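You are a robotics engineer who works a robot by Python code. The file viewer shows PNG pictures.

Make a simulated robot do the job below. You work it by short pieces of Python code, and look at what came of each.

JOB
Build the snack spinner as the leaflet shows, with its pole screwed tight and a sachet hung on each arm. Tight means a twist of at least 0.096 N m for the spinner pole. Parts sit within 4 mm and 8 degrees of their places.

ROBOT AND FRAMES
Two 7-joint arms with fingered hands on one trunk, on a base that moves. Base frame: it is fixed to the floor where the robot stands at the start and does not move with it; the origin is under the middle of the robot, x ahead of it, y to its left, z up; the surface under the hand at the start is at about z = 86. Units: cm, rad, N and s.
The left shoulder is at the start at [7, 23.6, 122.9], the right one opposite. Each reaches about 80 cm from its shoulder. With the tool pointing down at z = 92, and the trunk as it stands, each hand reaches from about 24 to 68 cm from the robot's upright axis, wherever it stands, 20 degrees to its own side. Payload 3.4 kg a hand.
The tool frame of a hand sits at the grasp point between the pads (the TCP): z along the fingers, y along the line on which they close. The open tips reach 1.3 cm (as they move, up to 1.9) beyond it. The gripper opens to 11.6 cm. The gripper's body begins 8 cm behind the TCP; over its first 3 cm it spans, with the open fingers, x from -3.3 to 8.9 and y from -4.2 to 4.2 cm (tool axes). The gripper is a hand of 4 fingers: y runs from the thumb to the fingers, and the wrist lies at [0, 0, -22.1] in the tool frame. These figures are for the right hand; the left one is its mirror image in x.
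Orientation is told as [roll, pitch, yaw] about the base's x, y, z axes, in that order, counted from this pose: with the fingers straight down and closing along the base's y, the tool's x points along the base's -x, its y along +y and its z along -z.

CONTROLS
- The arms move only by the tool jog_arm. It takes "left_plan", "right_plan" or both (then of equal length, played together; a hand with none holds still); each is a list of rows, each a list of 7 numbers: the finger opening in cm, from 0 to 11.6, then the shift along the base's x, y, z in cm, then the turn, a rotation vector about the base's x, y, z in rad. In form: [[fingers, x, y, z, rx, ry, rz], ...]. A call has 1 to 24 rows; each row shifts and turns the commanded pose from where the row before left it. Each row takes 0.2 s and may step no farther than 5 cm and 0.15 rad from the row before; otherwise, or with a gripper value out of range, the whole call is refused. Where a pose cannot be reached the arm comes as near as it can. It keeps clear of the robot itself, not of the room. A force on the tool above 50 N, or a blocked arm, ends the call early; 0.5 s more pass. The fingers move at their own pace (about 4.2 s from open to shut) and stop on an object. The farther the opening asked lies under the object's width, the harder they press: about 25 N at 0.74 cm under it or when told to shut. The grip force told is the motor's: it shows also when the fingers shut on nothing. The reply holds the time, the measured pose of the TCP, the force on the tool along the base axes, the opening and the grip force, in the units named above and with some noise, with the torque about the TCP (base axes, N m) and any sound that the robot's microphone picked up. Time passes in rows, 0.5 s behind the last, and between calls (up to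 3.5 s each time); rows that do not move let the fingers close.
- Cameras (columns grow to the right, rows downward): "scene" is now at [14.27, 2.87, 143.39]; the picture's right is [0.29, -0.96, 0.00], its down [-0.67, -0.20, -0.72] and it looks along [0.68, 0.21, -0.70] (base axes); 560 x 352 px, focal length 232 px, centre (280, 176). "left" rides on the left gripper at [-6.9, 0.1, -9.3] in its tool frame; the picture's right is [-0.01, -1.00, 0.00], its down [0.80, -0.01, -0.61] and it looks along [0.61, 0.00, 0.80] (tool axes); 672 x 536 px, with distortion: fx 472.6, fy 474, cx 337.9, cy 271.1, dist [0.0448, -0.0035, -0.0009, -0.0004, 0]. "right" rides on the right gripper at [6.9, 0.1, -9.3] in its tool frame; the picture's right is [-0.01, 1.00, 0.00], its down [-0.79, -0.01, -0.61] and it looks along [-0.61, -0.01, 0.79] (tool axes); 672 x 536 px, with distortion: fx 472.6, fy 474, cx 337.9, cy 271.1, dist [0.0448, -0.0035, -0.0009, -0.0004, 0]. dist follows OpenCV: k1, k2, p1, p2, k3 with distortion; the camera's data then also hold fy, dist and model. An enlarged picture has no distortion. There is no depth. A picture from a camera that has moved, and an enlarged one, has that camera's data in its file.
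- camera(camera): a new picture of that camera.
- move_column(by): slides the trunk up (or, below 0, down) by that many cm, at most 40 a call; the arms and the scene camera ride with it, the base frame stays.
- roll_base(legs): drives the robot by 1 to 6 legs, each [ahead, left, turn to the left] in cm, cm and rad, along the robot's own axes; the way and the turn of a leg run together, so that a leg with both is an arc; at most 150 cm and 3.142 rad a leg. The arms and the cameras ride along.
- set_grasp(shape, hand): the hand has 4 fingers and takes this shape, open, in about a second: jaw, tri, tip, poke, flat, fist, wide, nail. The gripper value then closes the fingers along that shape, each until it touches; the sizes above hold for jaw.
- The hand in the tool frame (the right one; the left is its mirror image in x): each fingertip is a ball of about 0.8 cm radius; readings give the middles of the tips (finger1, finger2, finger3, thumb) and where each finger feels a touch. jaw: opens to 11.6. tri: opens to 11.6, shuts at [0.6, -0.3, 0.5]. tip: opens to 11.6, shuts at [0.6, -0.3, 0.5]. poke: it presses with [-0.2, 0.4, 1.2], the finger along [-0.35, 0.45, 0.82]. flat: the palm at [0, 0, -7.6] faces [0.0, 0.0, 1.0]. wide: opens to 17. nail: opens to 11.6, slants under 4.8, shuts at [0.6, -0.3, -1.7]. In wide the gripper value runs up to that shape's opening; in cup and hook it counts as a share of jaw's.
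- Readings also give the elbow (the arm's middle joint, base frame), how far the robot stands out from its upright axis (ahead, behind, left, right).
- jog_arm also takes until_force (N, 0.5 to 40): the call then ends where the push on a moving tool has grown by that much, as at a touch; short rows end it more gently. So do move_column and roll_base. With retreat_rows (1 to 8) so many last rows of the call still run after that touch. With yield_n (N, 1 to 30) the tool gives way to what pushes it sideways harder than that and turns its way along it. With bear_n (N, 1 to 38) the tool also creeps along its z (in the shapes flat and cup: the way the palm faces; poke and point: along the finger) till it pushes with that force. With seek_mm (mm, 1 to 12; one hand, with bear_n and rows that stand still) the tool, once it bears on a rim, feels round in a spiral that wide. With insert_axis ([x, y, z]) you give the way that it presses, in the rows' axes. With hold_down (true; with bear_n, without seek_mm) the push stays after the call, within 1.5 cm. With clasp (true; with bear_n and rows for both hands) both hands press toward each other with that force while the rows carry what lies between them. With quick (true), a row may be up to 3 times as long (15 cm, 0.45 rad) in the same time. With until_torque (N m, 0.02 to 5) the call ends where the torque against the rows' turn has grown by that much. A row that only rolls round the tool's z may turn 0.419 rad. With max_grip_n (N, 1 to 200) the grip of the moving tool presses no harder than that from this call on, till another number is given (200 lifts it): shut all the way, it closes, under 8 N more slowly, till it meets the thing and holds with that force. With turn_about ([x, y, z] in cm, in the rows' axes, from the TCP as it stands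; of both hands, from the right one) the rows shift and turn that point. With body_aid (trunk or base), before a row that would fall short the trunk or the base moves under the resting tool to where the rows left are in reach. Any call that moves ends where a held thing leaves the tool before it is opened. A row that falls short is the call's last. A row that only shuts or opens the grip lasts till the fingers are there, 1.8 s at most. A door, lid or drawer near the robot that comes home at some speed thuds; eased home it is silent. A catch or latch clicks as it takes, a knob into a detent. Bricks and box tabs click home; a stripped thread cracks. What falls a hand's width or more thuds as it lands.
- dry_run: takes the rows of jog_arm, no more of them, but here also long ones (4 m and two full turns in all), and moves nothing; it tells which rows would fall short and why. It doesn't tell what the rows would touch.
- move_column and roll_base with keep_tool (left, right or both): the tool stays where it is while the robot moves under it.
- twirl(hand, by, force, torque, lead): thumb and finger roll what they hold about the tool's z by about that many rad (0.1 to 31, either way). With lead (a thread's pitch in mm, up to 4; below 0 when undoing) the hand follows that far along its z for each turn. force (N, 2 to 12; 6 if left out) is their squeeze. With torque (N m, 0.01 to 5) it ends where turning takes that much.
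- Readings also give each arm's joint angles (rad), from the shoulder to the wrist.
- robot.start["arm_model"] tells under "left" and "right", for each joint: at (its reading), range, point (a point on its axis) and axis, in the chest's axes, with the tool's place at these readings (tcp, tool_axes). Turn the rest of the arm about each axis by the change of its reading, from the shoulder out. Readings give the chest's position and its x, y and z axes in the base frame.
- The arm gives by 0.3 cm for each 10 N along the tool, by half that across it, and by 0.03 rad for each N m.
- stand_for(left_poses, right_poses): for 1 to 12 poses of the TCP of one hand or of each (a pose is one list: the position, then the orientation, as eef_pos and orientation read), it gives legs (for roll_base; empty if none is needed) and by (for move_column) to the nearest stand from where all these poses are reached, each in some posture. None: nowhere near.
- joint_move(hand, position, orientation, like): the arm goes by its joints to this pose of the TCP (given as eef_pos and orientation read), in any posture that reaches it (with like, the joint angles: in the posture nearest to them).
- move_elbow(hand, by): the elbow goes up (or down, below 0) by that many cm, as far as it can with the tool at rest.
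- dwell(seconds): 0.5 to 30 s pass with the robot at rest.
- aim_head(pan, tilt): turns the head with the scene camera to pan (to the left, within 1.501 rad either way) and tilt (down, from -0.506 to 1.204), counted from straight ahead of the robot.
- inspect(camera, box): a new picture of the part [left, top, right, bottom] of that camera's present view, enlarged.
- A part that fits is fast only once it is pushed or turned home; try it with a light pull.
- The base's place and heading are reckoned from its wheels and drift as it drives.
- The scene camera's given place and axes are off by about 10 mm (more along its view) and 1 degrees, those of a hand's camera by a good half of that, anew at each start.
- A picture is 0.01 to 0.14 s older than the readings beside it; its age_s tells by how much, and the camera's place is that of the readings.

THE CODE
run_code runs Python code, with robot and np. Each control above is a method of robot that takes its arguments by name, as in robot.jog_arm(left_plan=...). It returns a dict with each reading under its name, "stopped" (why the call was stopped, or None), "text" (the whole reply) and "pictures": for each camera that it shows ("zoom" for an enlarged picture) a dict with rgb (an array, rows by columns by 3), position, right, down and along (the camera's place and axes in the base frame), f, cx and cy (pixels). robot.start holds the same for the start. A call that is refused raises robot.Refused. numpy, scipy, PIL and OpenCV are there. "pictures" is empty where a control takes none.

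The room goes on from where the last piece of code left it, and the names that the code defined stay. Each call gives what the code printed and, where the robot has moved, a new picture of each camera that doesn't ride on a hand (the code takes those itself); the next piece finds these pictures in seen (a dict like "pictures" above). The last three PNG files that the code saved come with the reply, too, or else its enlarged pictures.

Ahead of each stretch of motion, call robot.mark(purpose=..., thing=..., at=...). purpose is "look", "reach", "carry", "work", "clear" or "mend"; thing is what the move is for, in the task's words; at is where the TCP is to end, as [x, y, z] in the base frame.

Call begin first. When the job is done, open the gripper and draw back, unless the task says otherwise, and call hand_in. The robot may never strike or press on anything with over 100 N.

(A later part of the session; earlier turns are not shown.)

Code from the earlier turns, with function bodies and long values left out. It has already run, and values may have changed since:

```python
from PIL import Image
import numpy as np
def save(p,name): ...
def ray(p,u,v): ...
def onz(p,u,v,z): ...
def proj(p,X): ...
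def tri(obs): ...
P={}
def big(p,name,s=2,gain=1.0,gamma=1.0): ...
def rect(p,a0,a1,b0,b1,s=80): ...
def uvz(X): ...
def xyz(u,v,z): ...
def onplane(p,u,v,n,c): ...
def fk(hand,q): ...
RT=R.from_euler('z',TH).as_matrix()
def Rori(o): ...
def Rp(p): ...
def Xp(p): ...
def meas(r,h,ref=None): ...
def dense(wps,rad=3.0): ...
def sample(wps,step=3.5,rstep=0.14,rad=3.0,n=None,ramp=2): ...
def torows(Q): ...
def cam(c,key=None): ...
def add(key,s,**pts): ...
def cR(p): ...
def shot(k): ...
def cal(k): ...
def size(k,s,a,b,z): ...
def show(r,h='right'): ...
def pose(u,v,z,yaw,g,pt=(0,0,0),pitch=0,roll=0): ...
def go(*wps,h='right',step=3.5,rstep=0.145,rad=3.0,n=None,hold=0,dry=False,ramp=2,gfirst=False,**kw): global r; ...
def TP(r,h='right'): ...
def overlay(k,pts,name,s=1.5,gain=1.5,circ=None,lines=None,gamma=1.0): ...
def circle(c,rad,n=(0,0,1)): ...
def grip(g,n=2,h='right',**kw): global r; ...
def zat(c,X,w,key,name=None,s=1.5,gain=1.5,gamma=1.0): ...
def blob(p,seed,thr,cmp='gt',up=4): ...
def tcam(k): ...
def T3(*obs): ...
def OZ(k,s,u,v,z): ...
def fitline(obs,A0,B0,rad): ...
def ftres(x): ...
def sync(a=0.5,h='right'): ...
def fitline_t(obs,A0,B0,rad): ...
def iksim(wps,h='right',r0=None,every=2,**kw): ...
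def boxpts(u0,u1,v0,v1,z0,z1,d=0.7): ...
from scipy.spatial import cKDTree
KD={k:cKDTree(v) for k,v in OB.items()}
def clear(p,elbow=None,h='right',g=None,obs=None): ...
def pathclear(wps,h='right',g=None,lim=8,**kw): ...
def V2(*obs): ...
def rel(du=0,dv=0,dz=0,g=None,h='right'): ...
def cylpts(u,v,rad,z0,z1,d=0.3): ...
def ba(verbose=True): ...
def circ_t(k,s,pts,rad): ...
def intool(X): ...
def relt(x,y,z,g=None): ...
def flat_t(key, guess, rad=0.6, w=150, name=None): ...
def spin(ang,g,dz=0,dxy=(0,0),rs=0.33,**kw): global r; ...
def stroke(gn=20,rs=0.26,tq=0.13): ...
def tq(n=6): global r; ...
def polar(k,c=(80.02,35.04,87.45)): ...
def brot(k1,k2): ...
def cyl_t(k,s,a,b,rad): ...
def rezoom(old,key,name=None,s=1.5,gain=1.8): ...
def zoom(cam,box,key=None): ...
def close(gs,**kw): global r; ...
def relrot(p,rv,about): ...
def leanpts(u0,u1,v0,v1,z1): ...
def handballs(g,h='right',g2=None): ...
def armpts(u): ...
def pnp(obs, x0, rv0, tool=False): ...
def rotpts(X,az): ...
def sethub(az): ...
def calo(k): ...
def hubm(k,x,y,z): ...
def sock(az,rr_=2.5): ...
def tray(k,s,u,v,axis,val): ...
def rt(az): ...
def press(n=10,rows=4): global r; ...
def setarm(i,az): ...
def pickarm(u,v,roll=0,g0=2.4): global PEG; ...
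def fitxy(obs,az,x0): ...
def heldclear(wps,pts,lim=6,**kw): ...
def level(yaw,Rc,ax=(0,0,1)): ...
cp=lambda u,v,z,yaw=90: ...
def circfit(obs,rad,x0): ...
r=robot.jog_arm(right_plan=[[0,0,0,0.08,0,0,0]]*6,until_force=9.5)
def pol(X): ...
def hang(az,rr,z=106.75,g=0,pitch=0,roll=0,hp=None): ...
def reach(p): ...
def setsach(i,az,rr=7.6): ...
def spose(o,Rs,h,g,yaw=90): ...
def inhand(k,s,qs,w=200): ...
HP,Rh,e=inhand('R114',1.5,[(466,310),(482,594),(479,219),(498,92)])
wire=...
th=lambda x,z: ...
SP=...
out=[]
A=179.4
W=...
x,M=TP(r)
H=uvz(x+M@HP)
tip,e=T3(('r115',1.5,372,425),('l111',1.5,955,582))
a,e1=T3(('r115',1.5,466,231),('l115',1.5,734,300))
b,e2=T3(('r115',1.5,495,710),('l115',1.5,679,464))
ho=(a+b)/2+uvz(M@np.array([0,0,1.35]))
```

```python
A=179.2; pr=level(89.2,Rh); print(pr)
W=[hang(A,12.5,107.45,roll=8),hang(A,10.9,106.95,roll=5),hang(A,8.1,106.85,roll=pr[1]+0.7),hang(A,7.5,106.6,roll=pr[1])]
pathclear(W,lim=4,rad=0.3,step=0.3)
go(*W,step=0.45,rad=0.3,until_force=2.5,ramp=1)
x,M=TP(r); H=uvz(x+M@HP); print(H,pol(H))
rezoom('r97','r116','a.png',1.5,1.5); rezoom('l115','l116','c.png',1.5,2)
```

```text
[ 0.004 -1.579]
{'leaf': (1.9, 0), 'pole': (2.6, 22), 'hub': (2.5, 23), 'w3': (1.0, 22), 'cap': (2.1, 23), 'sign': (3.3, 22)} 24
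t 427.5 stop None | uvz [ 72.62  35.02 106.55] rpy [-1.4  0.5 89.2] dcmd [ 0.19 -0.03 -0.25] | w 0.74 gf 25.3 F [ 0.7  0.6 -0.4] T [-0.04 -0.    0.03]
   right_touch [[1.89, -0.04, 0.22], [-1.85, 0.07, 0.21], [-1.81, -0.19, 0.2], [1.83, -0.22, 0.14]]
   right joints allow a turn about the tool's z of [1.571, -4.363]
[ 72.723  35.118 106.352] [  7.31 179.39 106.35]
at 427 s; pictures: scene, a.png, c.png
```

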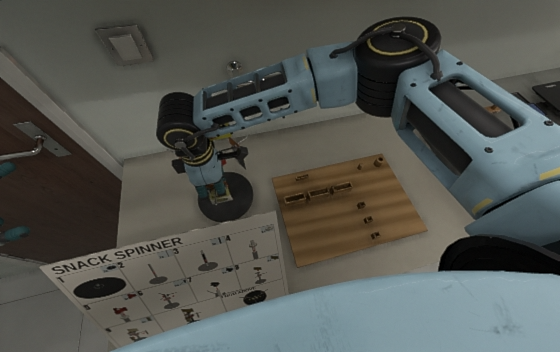

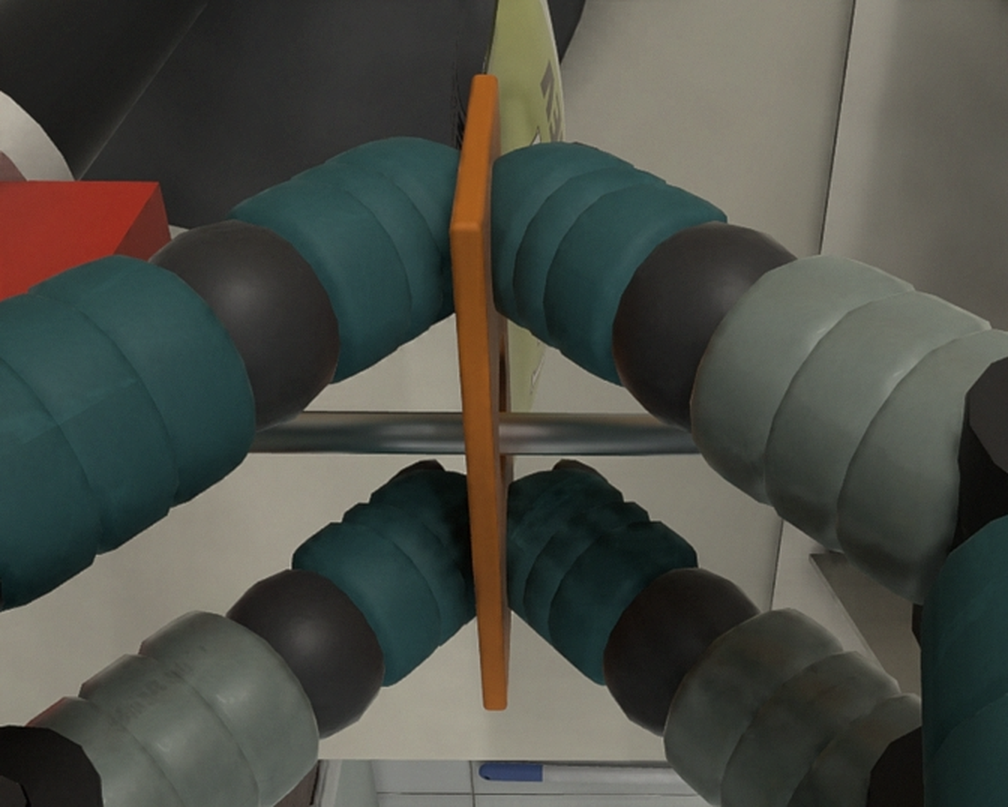

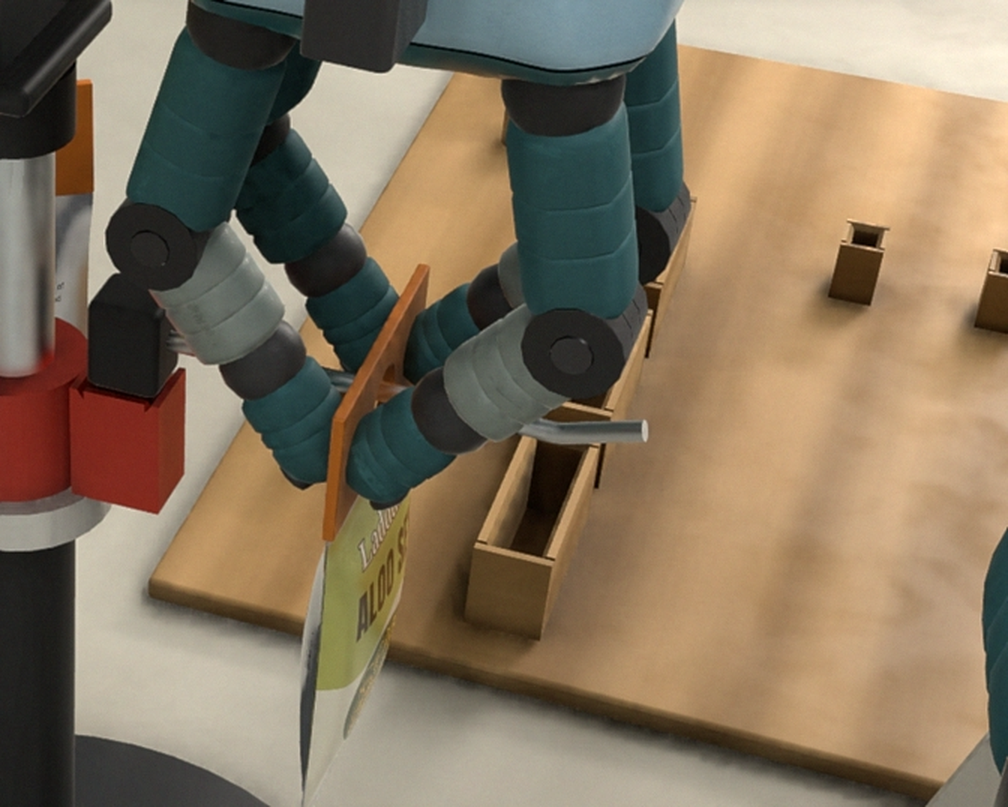

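```python
END=pose(66,6,117,90,4.0)
robot.mark(purpose="clear",thing="third sachet",at=list(xyz(*END[:3])))
close([0.5,1.0,1.4]); grip(1.8,1)
assert r['right_fingertips'][0][1]>1.4
setsach(3,A,7.45); rezoom('r97','r117','a.png',1.5,1.5)
W1=[hang(A,7.55,107.3,g=1.8,roll=-3),hang(A,7.6,110.0,g=1.8,roll=-6)]
W2=[pose(71,31,112,90,2.2,roll=-4),pose(69.5,19,115,90,3),END]
pathclear(W1,lim=4,rad=0.5,step=0.3); pathclear(W1+W2,lim=5,rad=1.0,step=0.5)
go(*W1,step=0.8,rstep=0.05,rad=0.5,until_force=3,ramp=1)
assert not r['stopped']
go(*W2,rad=2.5,step=3)
rezoom('s92','s118','b.png',2.5,1.6); zat('left',(80,35,104),420,'l118','c.png',1.5,1.8)
```

```text
t 428.4 stop None | uvz [ 72.62  35.02 106.55] rpy [-1.5  0.5 89.2] dcmd [ 0.19 -0.03 -0.25] | w 1.15 gf 0.0 F [-0.2  0.3  0. ] T [ 0.01 -0.02  0.02]
   left_mean force [-0.12, -0.14, -0.12]
   right_mean force [0.24, -0.04, -0.36]
   right joints allow a turn about the tool's z of [1.571, -4.363]
[[1.91, 0.96, 0.12], [-1.89, 0.86, 0.2], [-1.92, -0.93, 0.1], [1.91, -0.98, 0.28]]
t 429.5 stop None | uvz [ 72.62  35.02 106.55] rpy [-1.5  0.5 89.2] dcmd [ 0.19 -0.03 -0.25] | w 1.73 gf 0.0 F [-0.2 -0.3  0.1] T [0.   0.01 0.01]
   left_mean force [0.28, 0.2, -0.18]
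   right_mean force [-0.14, 0.11, 0.06]
   right joints allow a turn about the tool's z of [1.571, -4.363]
[[1.87, 1.66, 0.57], [-1.93, 1.71, 0.52], [-1.92, -1.61, 0.35], [1.91, -1.6, 0.43]]
{'pole': (2.0, 0), 'hub': (1.9, 0), 'w1': (3.6, 0), 'w2': (3.6, 0), 'w3': (1.0, 0), 'cap': (1.3, 3), 'sign': (2.5, 11), 'hs3': (0.6, 4)} 15
{'leaf': (4.5, 18), 'pole': (2.0, 0), 'hub': (1.9, 0), 'w1': (3.6, 0), 'w2': (3.6, 0), 'w3': (1.0, 0), 'cap': (1.3, 2), 'sign': (2.6, 6), 'hs3': (0.6, 3)} 71
t 431.9 stop None | uvz [ 72.28  35.02 109.97] rpy [-5.8  0.5 89.2] dcmd [-0.03 -0.03 -0.22] | w 1.86 gf 0.1 F [-0.3  0.1 -0.5] T [-0.01  0.    0.  ]
   right joints allow a turn about the tool's z of [1.396, -4.538]
t 434.9 stop None | uvz [ 66.15   6.18 116.82] rpy [-0.1  0.1 90. ] dcmd [ 0.15  0.18 -0.18] | w 3.93 gf 0.1 F [ 0.8  0.3 -0.6] T [0.02 0.01 0.01]
   right joints allow a turn about the tool's z of [1.745, -4.014]
at 435 s; pictures: scene, a.png, b.png, c.png
```

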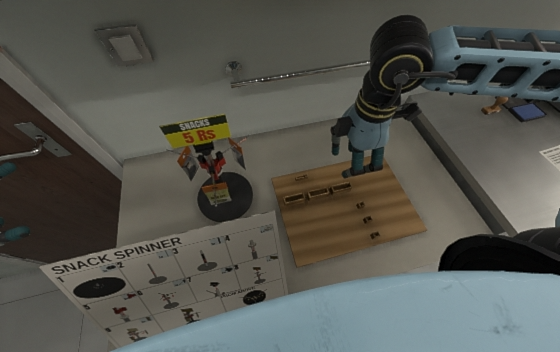

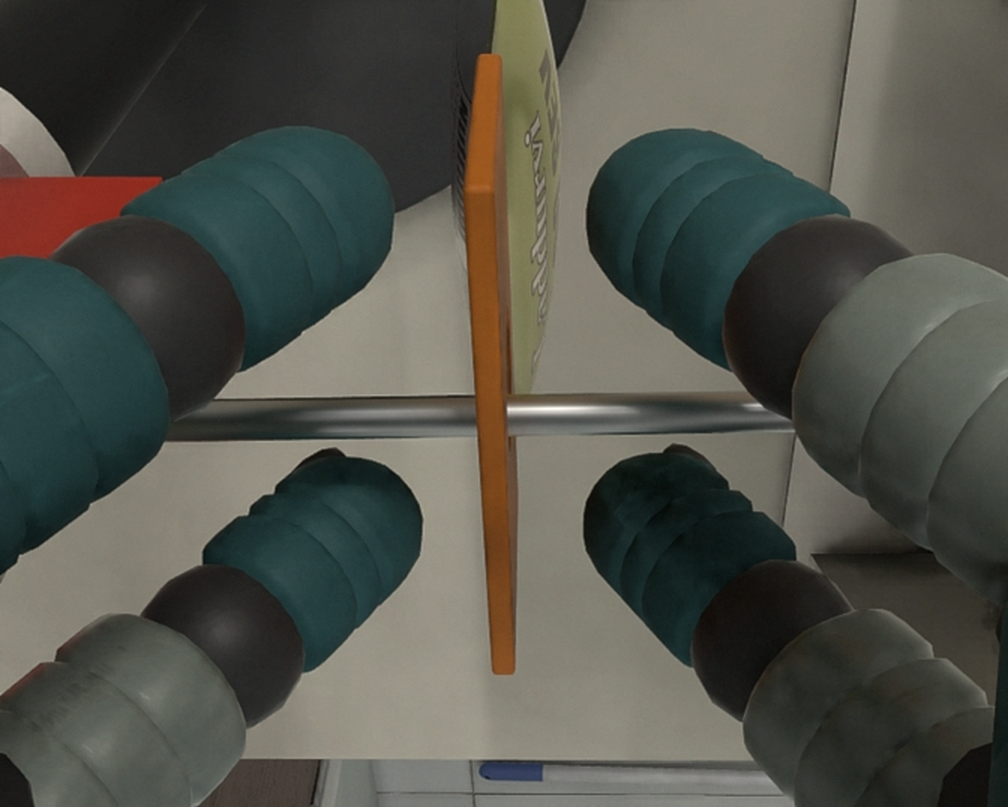

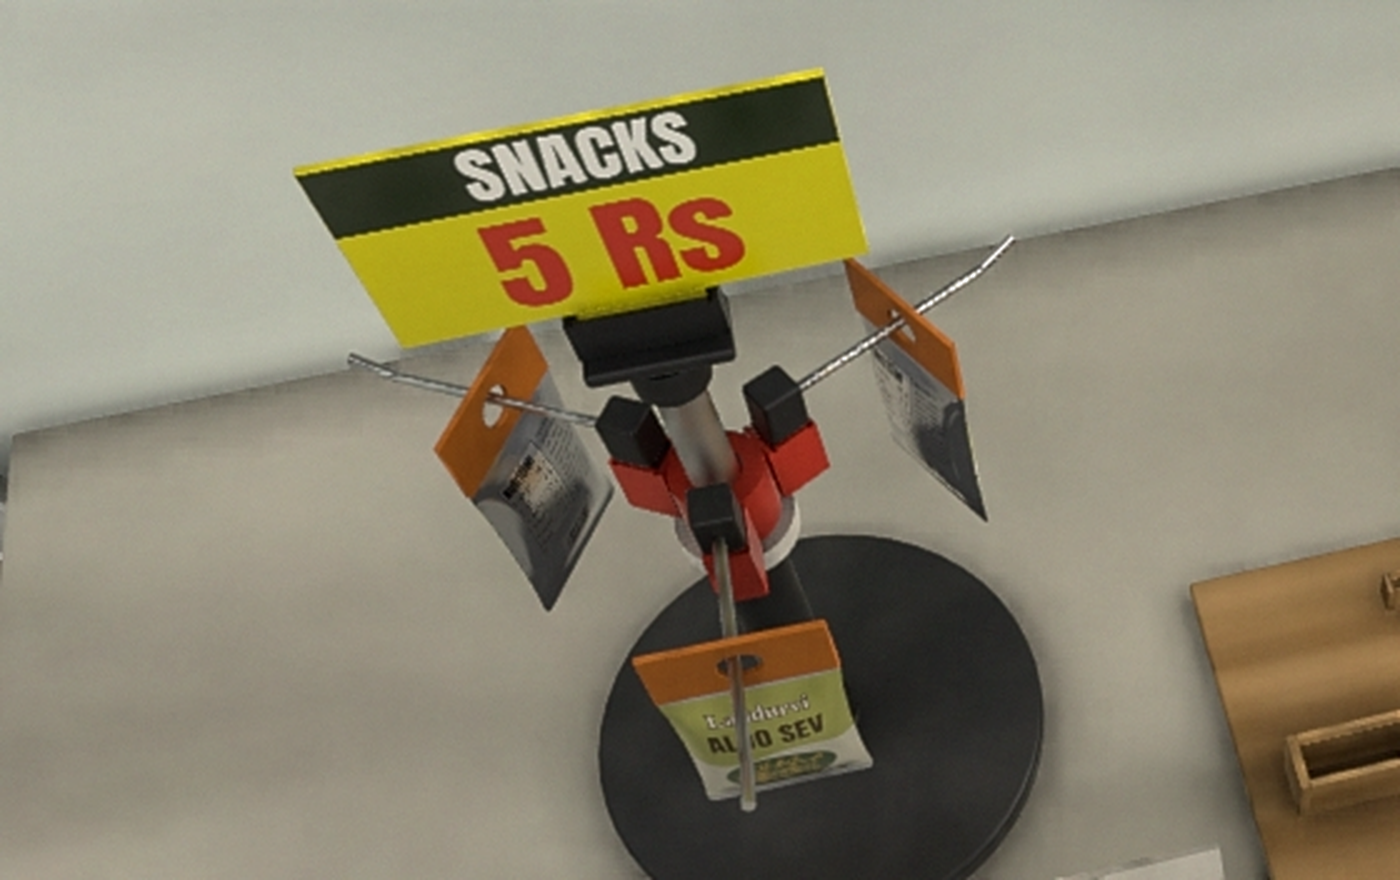

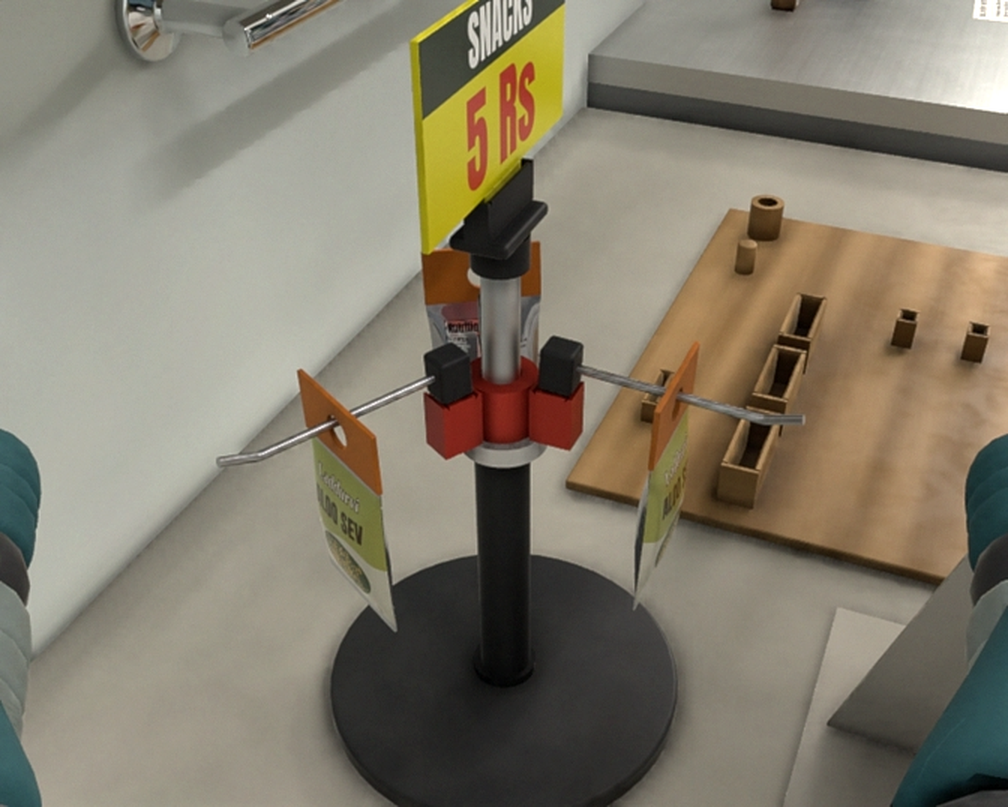

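```python
for n,(a1,b1),(a2,b2) in [('front',((634,659),(656,422)),((826,620),(697,343))),('left',((437,450),(376,434)),((521,320),(300,371))),('right',((845,259),(423,249)),((955,343),(541,242)))]:
    p,e1=T3(('s118',2.5,*a1),('l118',1.5,*b1)); q,e2=T3(('s118',2.5,*a2),('l118',1.5,*b2)); d=q-p
    print(n,pol((p+q)/2),'width',np.linalg.norm(d).round(2),'edge az',np.degrees(np.arctan2(d[1],d[0])).round(1)%180,'dz',d[2].round(2),e1,e2)
zat('left',(80,35,104.5),130,'l119','a.png',1.5,2.2); zat('left',(80,35,88.5),130,'l119b','b.png',1.5,3.0)
big(P['s0leaf'],'c.png',2,1.3)
print(r['left_eef_pos'],[ (k,r[k]) for k in r if k.startswith('left') and ('open' in k or 'grip' in k or 'width' in k)])
```

```text
front [  7.4  180.56 107.19] width 5.65 edge az 89.5 dz 0.11 [0.16, 0.16] [0.07, 0.07]
left [  7.66  59.31 107.35] width 5.56 edge az 150.5 dz -0.27 [0.02, 0.02] [0.03, 0.03]
right [  7.93 299.84 107.35] width 5.42 edge az 33.099999999999994 dz -0.01 [0.07, 0.07] [0.09, 0.09]
[57.71, 71.92, 125.13] [('left_gripper_width', 11.56), ('left_gripper_force', 0.1)]
at 435 s; pictures: a.png, b.png, c.png
```

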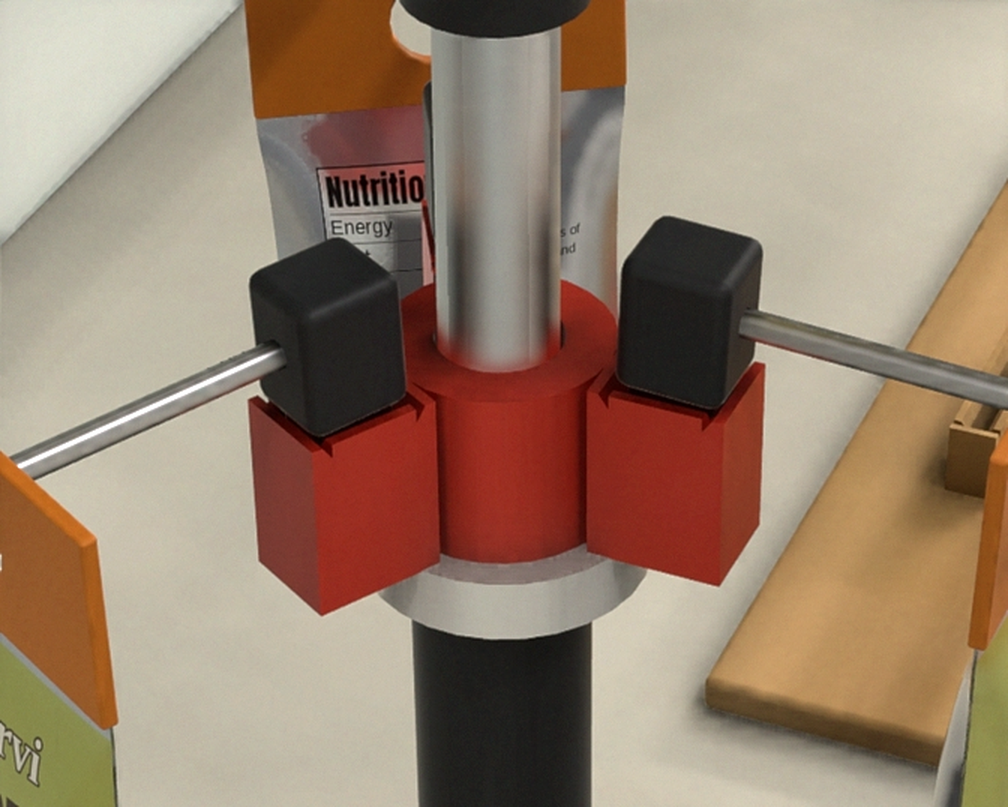

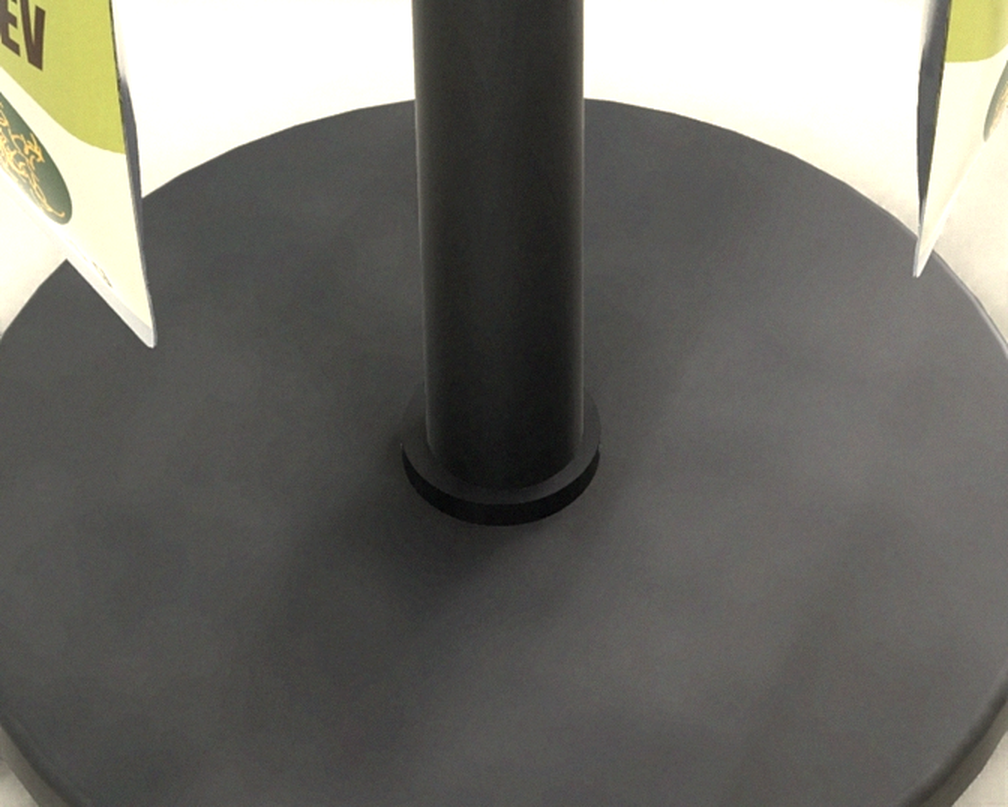

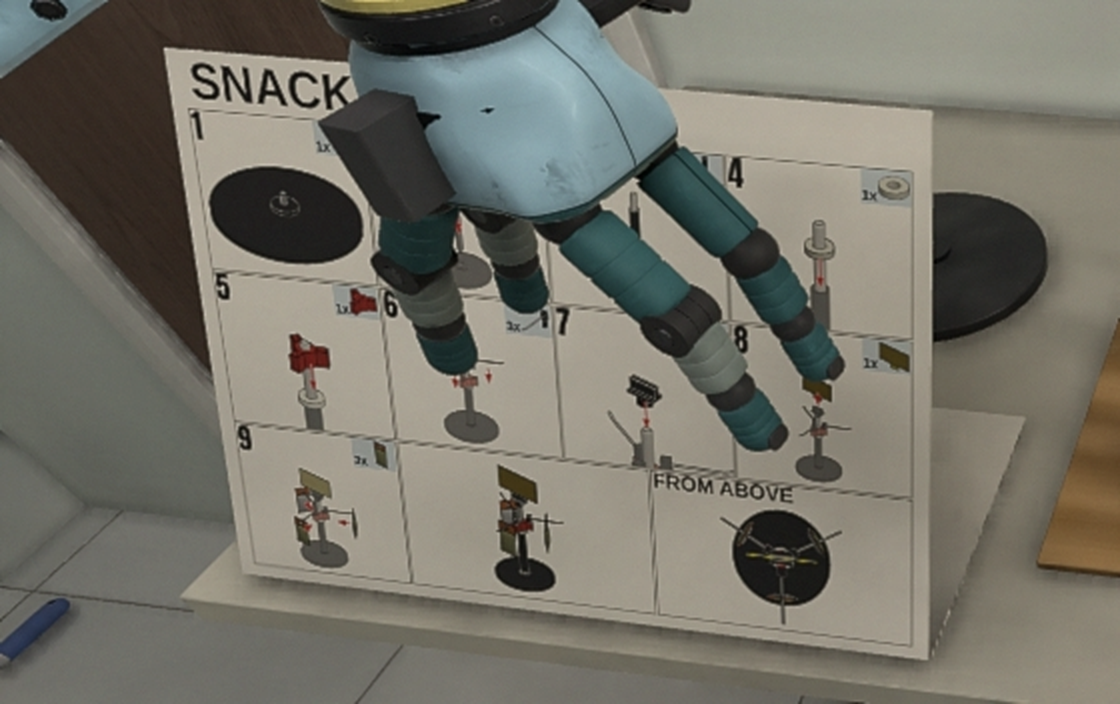

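```python
p=zoom('scene',[210,268,303,326],'s120')
Image.fromarray(p['rgb']).crop((160,90,400,250)).resize((1200,800),Image.LANCZOS).point(lambda v:min(255,int(255*(v/160)**0.7))).save('a.png')
zat('right',(80,31,106),300,'r120','b.png',1.5,1.7)
zat('scene',(81,33,106.5),93,'s120b','c.png',2.5,1.6)
```

```text
at 435 s; pictures: a.png, b.png, c.png
```

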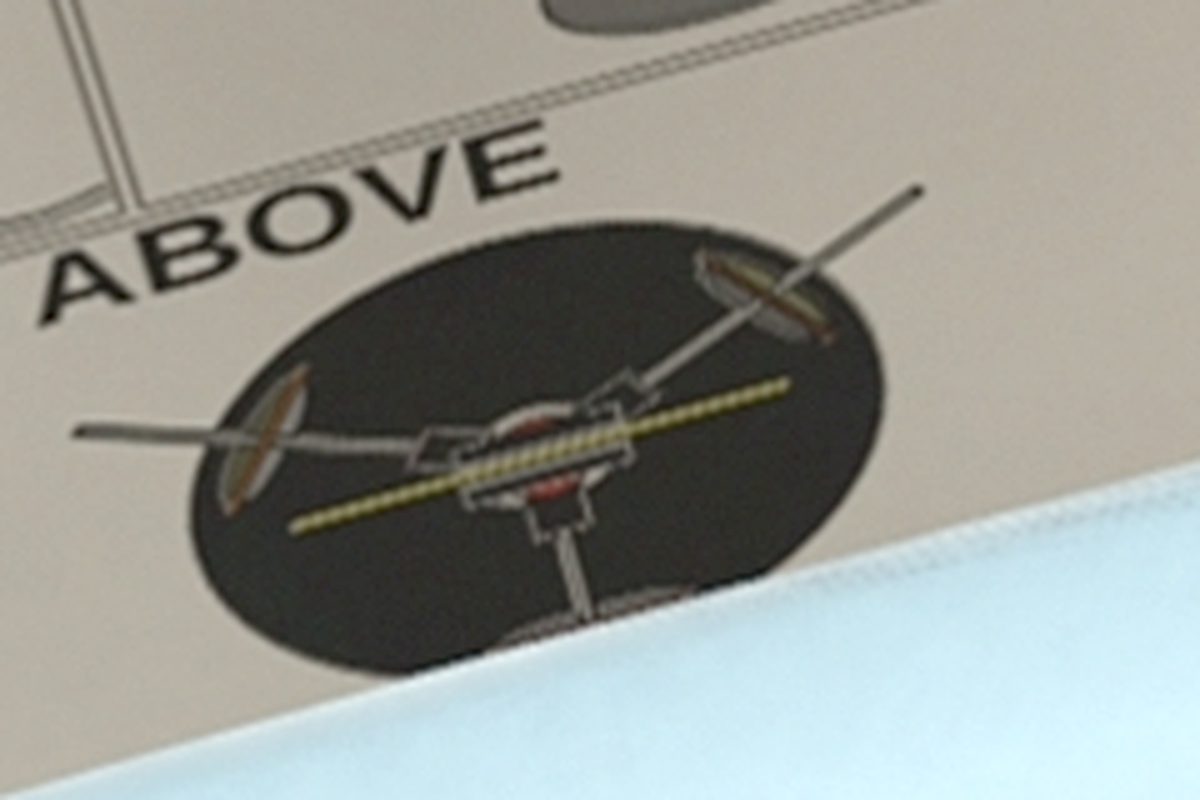

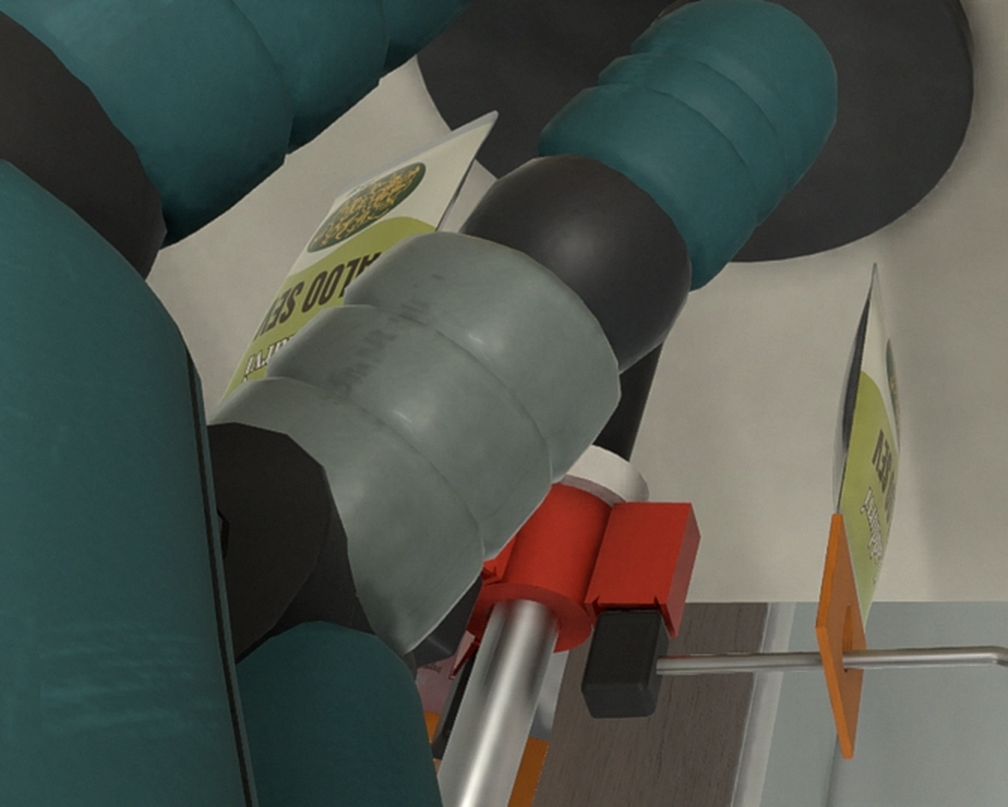

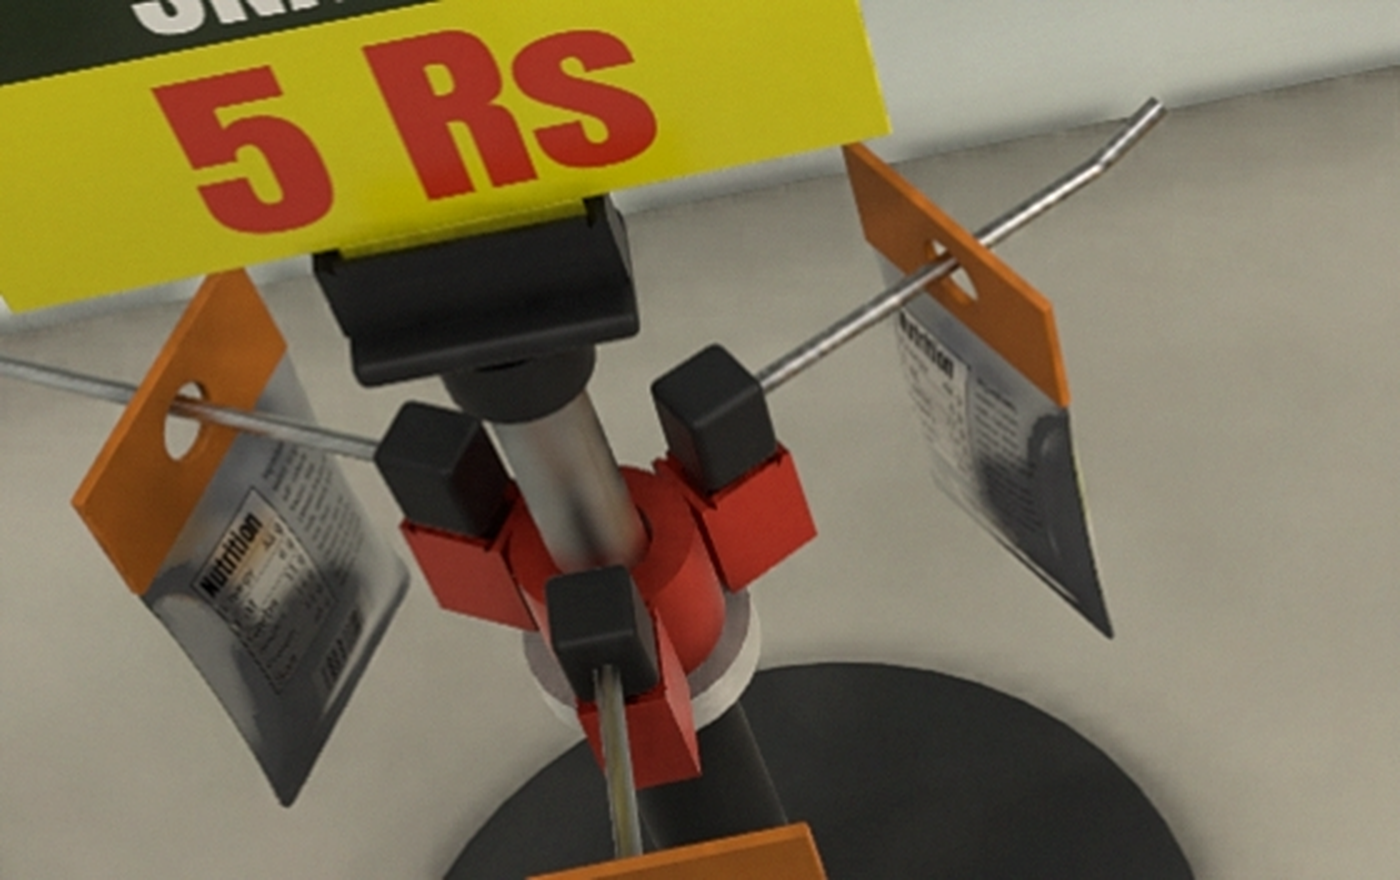

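```python
def onarm(k,s,u,v,az):
    A_=OZ(k,s,u,v,100); B_=OZ(k,s,u,v,110); n=np.array([-np.sin(np.radians(az)),np.cos(np.radians(az)),0]); c=np.array([80.03,35.04,0])
    t=(c-A_)@n/((B_-A_)@n); return A_+t*(B_-A_)
print('right',[pol(OZ('s120b',2.5,*q,z)) for q,z in [((1156,104),106.65),((1098,166),106.2),((957,258),106.38),((948,222),107.3)]])
print('left',[pol(onarm('l118',1.5,*q,59.5)) for q in [(221,463),(262,457),(331,423),(432,381)]])
print('left s',[pol(OZ('s118',2.5,*q,z)) for q,z in [((349,358),106.65),((390,376),106.2),((489,399),106.38),((479,385),107.3)]])
print('front',[pol(onarm('l118',1.5,*q,179.7)) for q in [(803,420),(759,419),(676,396),(579,370)]])
print('front r',[pol(onarm('r120',1.5,*q,179.7)) for q in [(998,655),(839,660),(658,665)]])
# leaflet, rectified on its plane
def onleaf(u,v):
    q=((u+.5)/5+160-.5,(v+.5)/5+90-.5); A_=OZ('s120',1,*q,90); B_=OZ('s120',1,*q,100); n=np.array([26.9,0,-14.0]); c=np.array([46.5,0,86.8]); return A_+(c-A_)@n/((B_-A_)@n)*(B_-A_)
s1_,s2_=onleaf(292,529),onleaf(788,383); c0=(s1_+s2_)/2; k=13/np.linalg.norm(s1_-s2_)
print([round(k*np.linalg.norm(onleaf(*q)-c0),2) for q in [(78,432),(264,443),(420,448),(919,189),(767,297),(642,385)]])
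```

```text
right [array([ 12.65, 299.85, 106.65]), array([ 11.16, 299.58, 106.2 ]), array([  7.95, 299.51, 106.38]), array([  7.98, 299.99, 107.3 ])]
left [array([ 12.49,  59.5 , 106.69]), array([ 10.94,  59.5 , 106.23]), array([  8.01,  59.5 , 106.5 ]), array([  3.43,  59.5 , 106.55])]
left s [array([ 12.71,  58.91, 106.65]), array([ 11.4 ,  58.99, 106.2 ]), array([  7.75,  58.92, 106.38]), array([  7.69,  59.65, 107.3 ])]
front [array([ 12.53, 179.7 , 106.74]), array([ 10.88, 179.7 , 106.31]), array([  7.53, 179.7 , 106.47]), array([  3.43, 179.7 , 106.61])]
front r [array([ 11.04, 179.7 , 106.4 ]), array([  7.42, 179.7 , 106.51]), array([  3.31, 179.7 , 106.63])]
[np.float64(12.51), np.float64(7.55), np.float64(3.36), np.float64(12.8), np.float64(7.67), np.float64(3.43)]
at 435 s; pictures: none, as the robot has not moved
```

```python
A=299.7; KD['rail']=cKDTree(boxpts(97.1,101,-22,32,112,116,.5)); setsach(1,A,7.95); setarm(1,A)
FT=np.array([0,-1.1,0.45])
nud=lambda rr,z=106.85,ro=-42,pi=7,g=0.6: hang(A+0.3,rr,z,g,pitch=pi,roll=ro,hp=FT)
W=[pose(78,13,114,165,1.5,roll=-25,pitch=4),nud(11,110.5),nud(10.2),nud(9.3)]
pathclear(W,lim=5,rad=1.0,step=0.5); print([reach(p) for p in W]); iksim(W,every=4); print({k:v for k,v in clear(nud(8.4)).items() if v<5})
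go(*W,rad=1.0,dry=True)
```

```text
{'rail': (0.5, 63), 'w1': (0.7, 62), 'sign': (4.0, 69), 'hs1': (0.5, 69)} 70
[36.3, 55.3, 55.9, 55.6]
0 [ 1.79  1.23 -1.8   2.35 -1.53  1.51  1.11] elb [ 50. -20. 141.] wr [ 66.   6. 139.]
4 [ 1.77  1.16 -1.81  2.32 -1.66  1.4   0.79] elb [ 52. -19. 141.] wr [ 67.   7. 138.]
8 [ 1.71  1.13 -1.81  2.22 -1.71  1.17  0.22] elb [ 52. -19. 140.] wr [ 69.   6. 136.]
12 [ 1.6   1.03 -1.78  1.94 -1.46  0.96 -0.54] elb [ 55. -17. 139.] wr [ 75.   5. 133.]
16 [ 1.4   0.67 -1.64  1.37 -1.05  1.08 -1.38] elb [ 61. -10. 135.] wr [ 86.   8. 129.]
20 [ 1.27  0.28 -1.58  0.78 -0.94  1.29 -1.84] elb [ 64.   0. 131.] wr [ 91.  12. 123.]
{'rail': 1.5, 'hub': 4.4, 'w1': 0.8, 'sign': 3.3, 'hs1': -0.4}
19 every row is in reach
right fingertips at the last pose, as now bent (base frame): [[83.0, 38.9, 104.2], [80.1, 36.5, 103.7], [77.1, 39.5, 107.4], [80.1, 41.8, 107.9]]
at 435 s; pictures: scene
```

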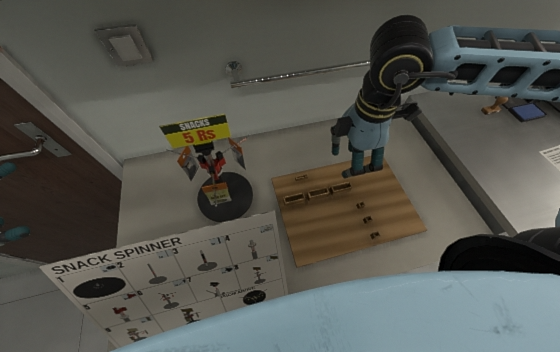

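```python
for ro,pi in [(-36,9),(-33,9),(-36,12)]:
    W=[pose(78,13,114,165,1.5,roll=-22,pitch=5),nud(10.8,110.3,ro,pi),nud(10.0,106.85,ro,pi),nud(9.3,106.85,ro,pi)]
    pathclear(W,lim=5,rad=0.8,step=0.5); print([reach(p) for p in W],{k:v for k,v in clear(nud(8.4,106.85,ro,pi)).items() if v<5})
```

```text
{'rail': (1.4, 64), 'w1': (0.6, 63), 'sign': (3.6, 68), 'hs1': (0.5, 68)} 69
[36.1, 53.5, 54.1, 53.8] {'rail': 2.2, 'hub': 4.4, 'w1': 0.8, 'sign': 2.9, 'hs1': -0.4}
{'rail': (1.7, 65), 'w1': (0.7, 61), 'sign': (3.4, 68), 'hs1': (0.5, 68)} 69
[36.1, 52.9, 53.5, 53.2] {'rail': 2.5, 'hub': 4.4, 'w1': 0.8, 'cap': 4.8, 'sign': 2.7, 'hs1': -0.4}
{'rail': (1.9, 64), 'w1': (0.6, 61), 'sign': (3.7, 68), 'hs1': (0.5, 68)} 69
[36.1, 52.7, 53.3, 53.1] {'rail': 2.7, 'hub': 4.4, 'w1': 0.8, 'sign': 3.0, 'hs1': -0.4}
at 435 s; pictures: none, as the robot has not moved
```

```python
ro,pi=-36,11
W=[pose(78,13,114,165,1.0,roll=-22,pitch=5),nud(10.9,110.3,ro,pi),nud(10.1,106.95,ro,pi),nud(9.4,106.95,ro,pi)]
robot.mark(purpose="reach",thing="right rear sachet, to nudge it to its place",at=list(xyz(*nud(8.9,106.95,ro,pi)[:3])))
go(*W,rad=0.8,n=24,ramp=5)
x,M=TP(r); print(pol(uvz(x+M@FT)),r['right_fingertips'])
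rezoom('s120b','s121','c.png',2.5,1.6); rezoom('r97','r121','a.png',1.5,1.6)
```

```text
t 440.3 stop None | uvz [ 85.35  26.   106.57] rpy [-36.   11.1 209.5] dcmd [-0.01  0.06 -0.1 ] | w 0.57 gf 0.1 F [-0.5 -0.4 -0.1] T [-0.01  0.    0.02]
   right joints allow a turn about the tool's z of [5.061, -1.222]
[  9.34 300.23 106.85] [[1.84, 1.12, 0.58], [-1.97, 1.07, 0.47], [-1.79, -1.15, 0.52], [1.93, -1.18, 0.5]]
at 440 s; pictures: scene, c.png, a.png
```

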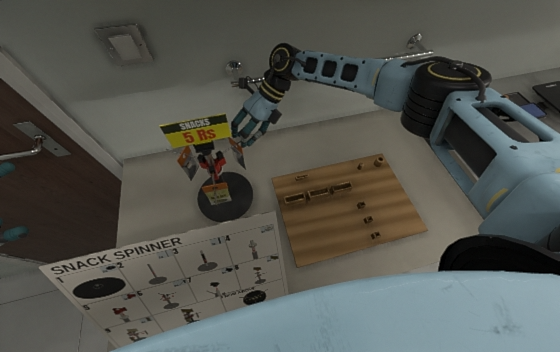

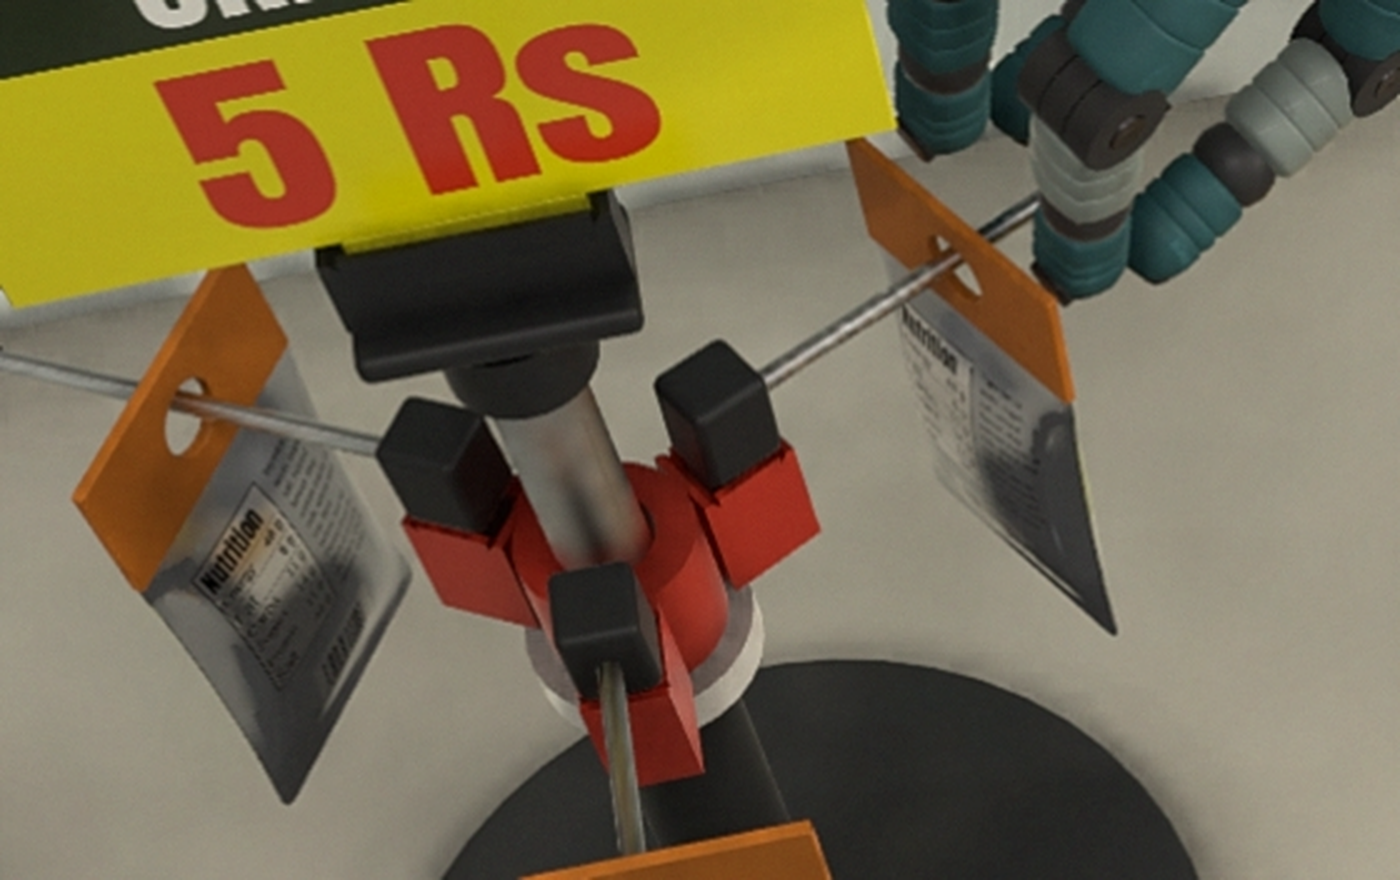

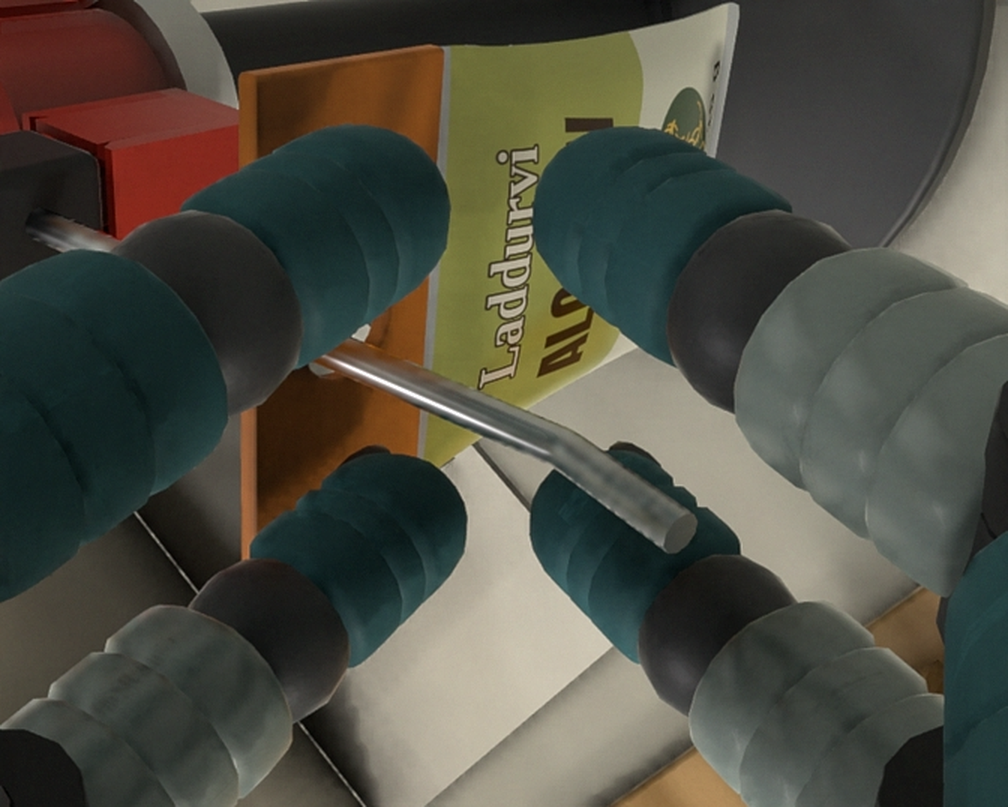

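```python
robot.mark(purpose="work",thing="nudge the right rear sachet to its place",at=list(xyz(*nud(8.55,106.95,ro,pi)[:3])))
go(nud(8.55,106.95,ro,pi),step=0.15,ramp=1,until_force=2.5)
x,M=TP(r); print(pol(uvz(x+M@FT)))
rezoom('s120b','s122','c.png',2.5,1.6); rezoom('r97','r122','a.png',1.5,1.6)
```

```text
t 442.1 stop None | uvz [ 84.88  26.67 106.53] rpy [-36.   11.1 209.5] dcmd [-0.04 -0.01 -0.14] | w 0.57 gf 0.0 F [ 0.1 -0.4  0.1] T [ 0.01 -0.02  0.02]
   right joints allow a turn about the tool's z of [5.061, -1.222]
[  8.53 299.81 106.81]
at 442 s; pictures: scene, c.png, a.png
```

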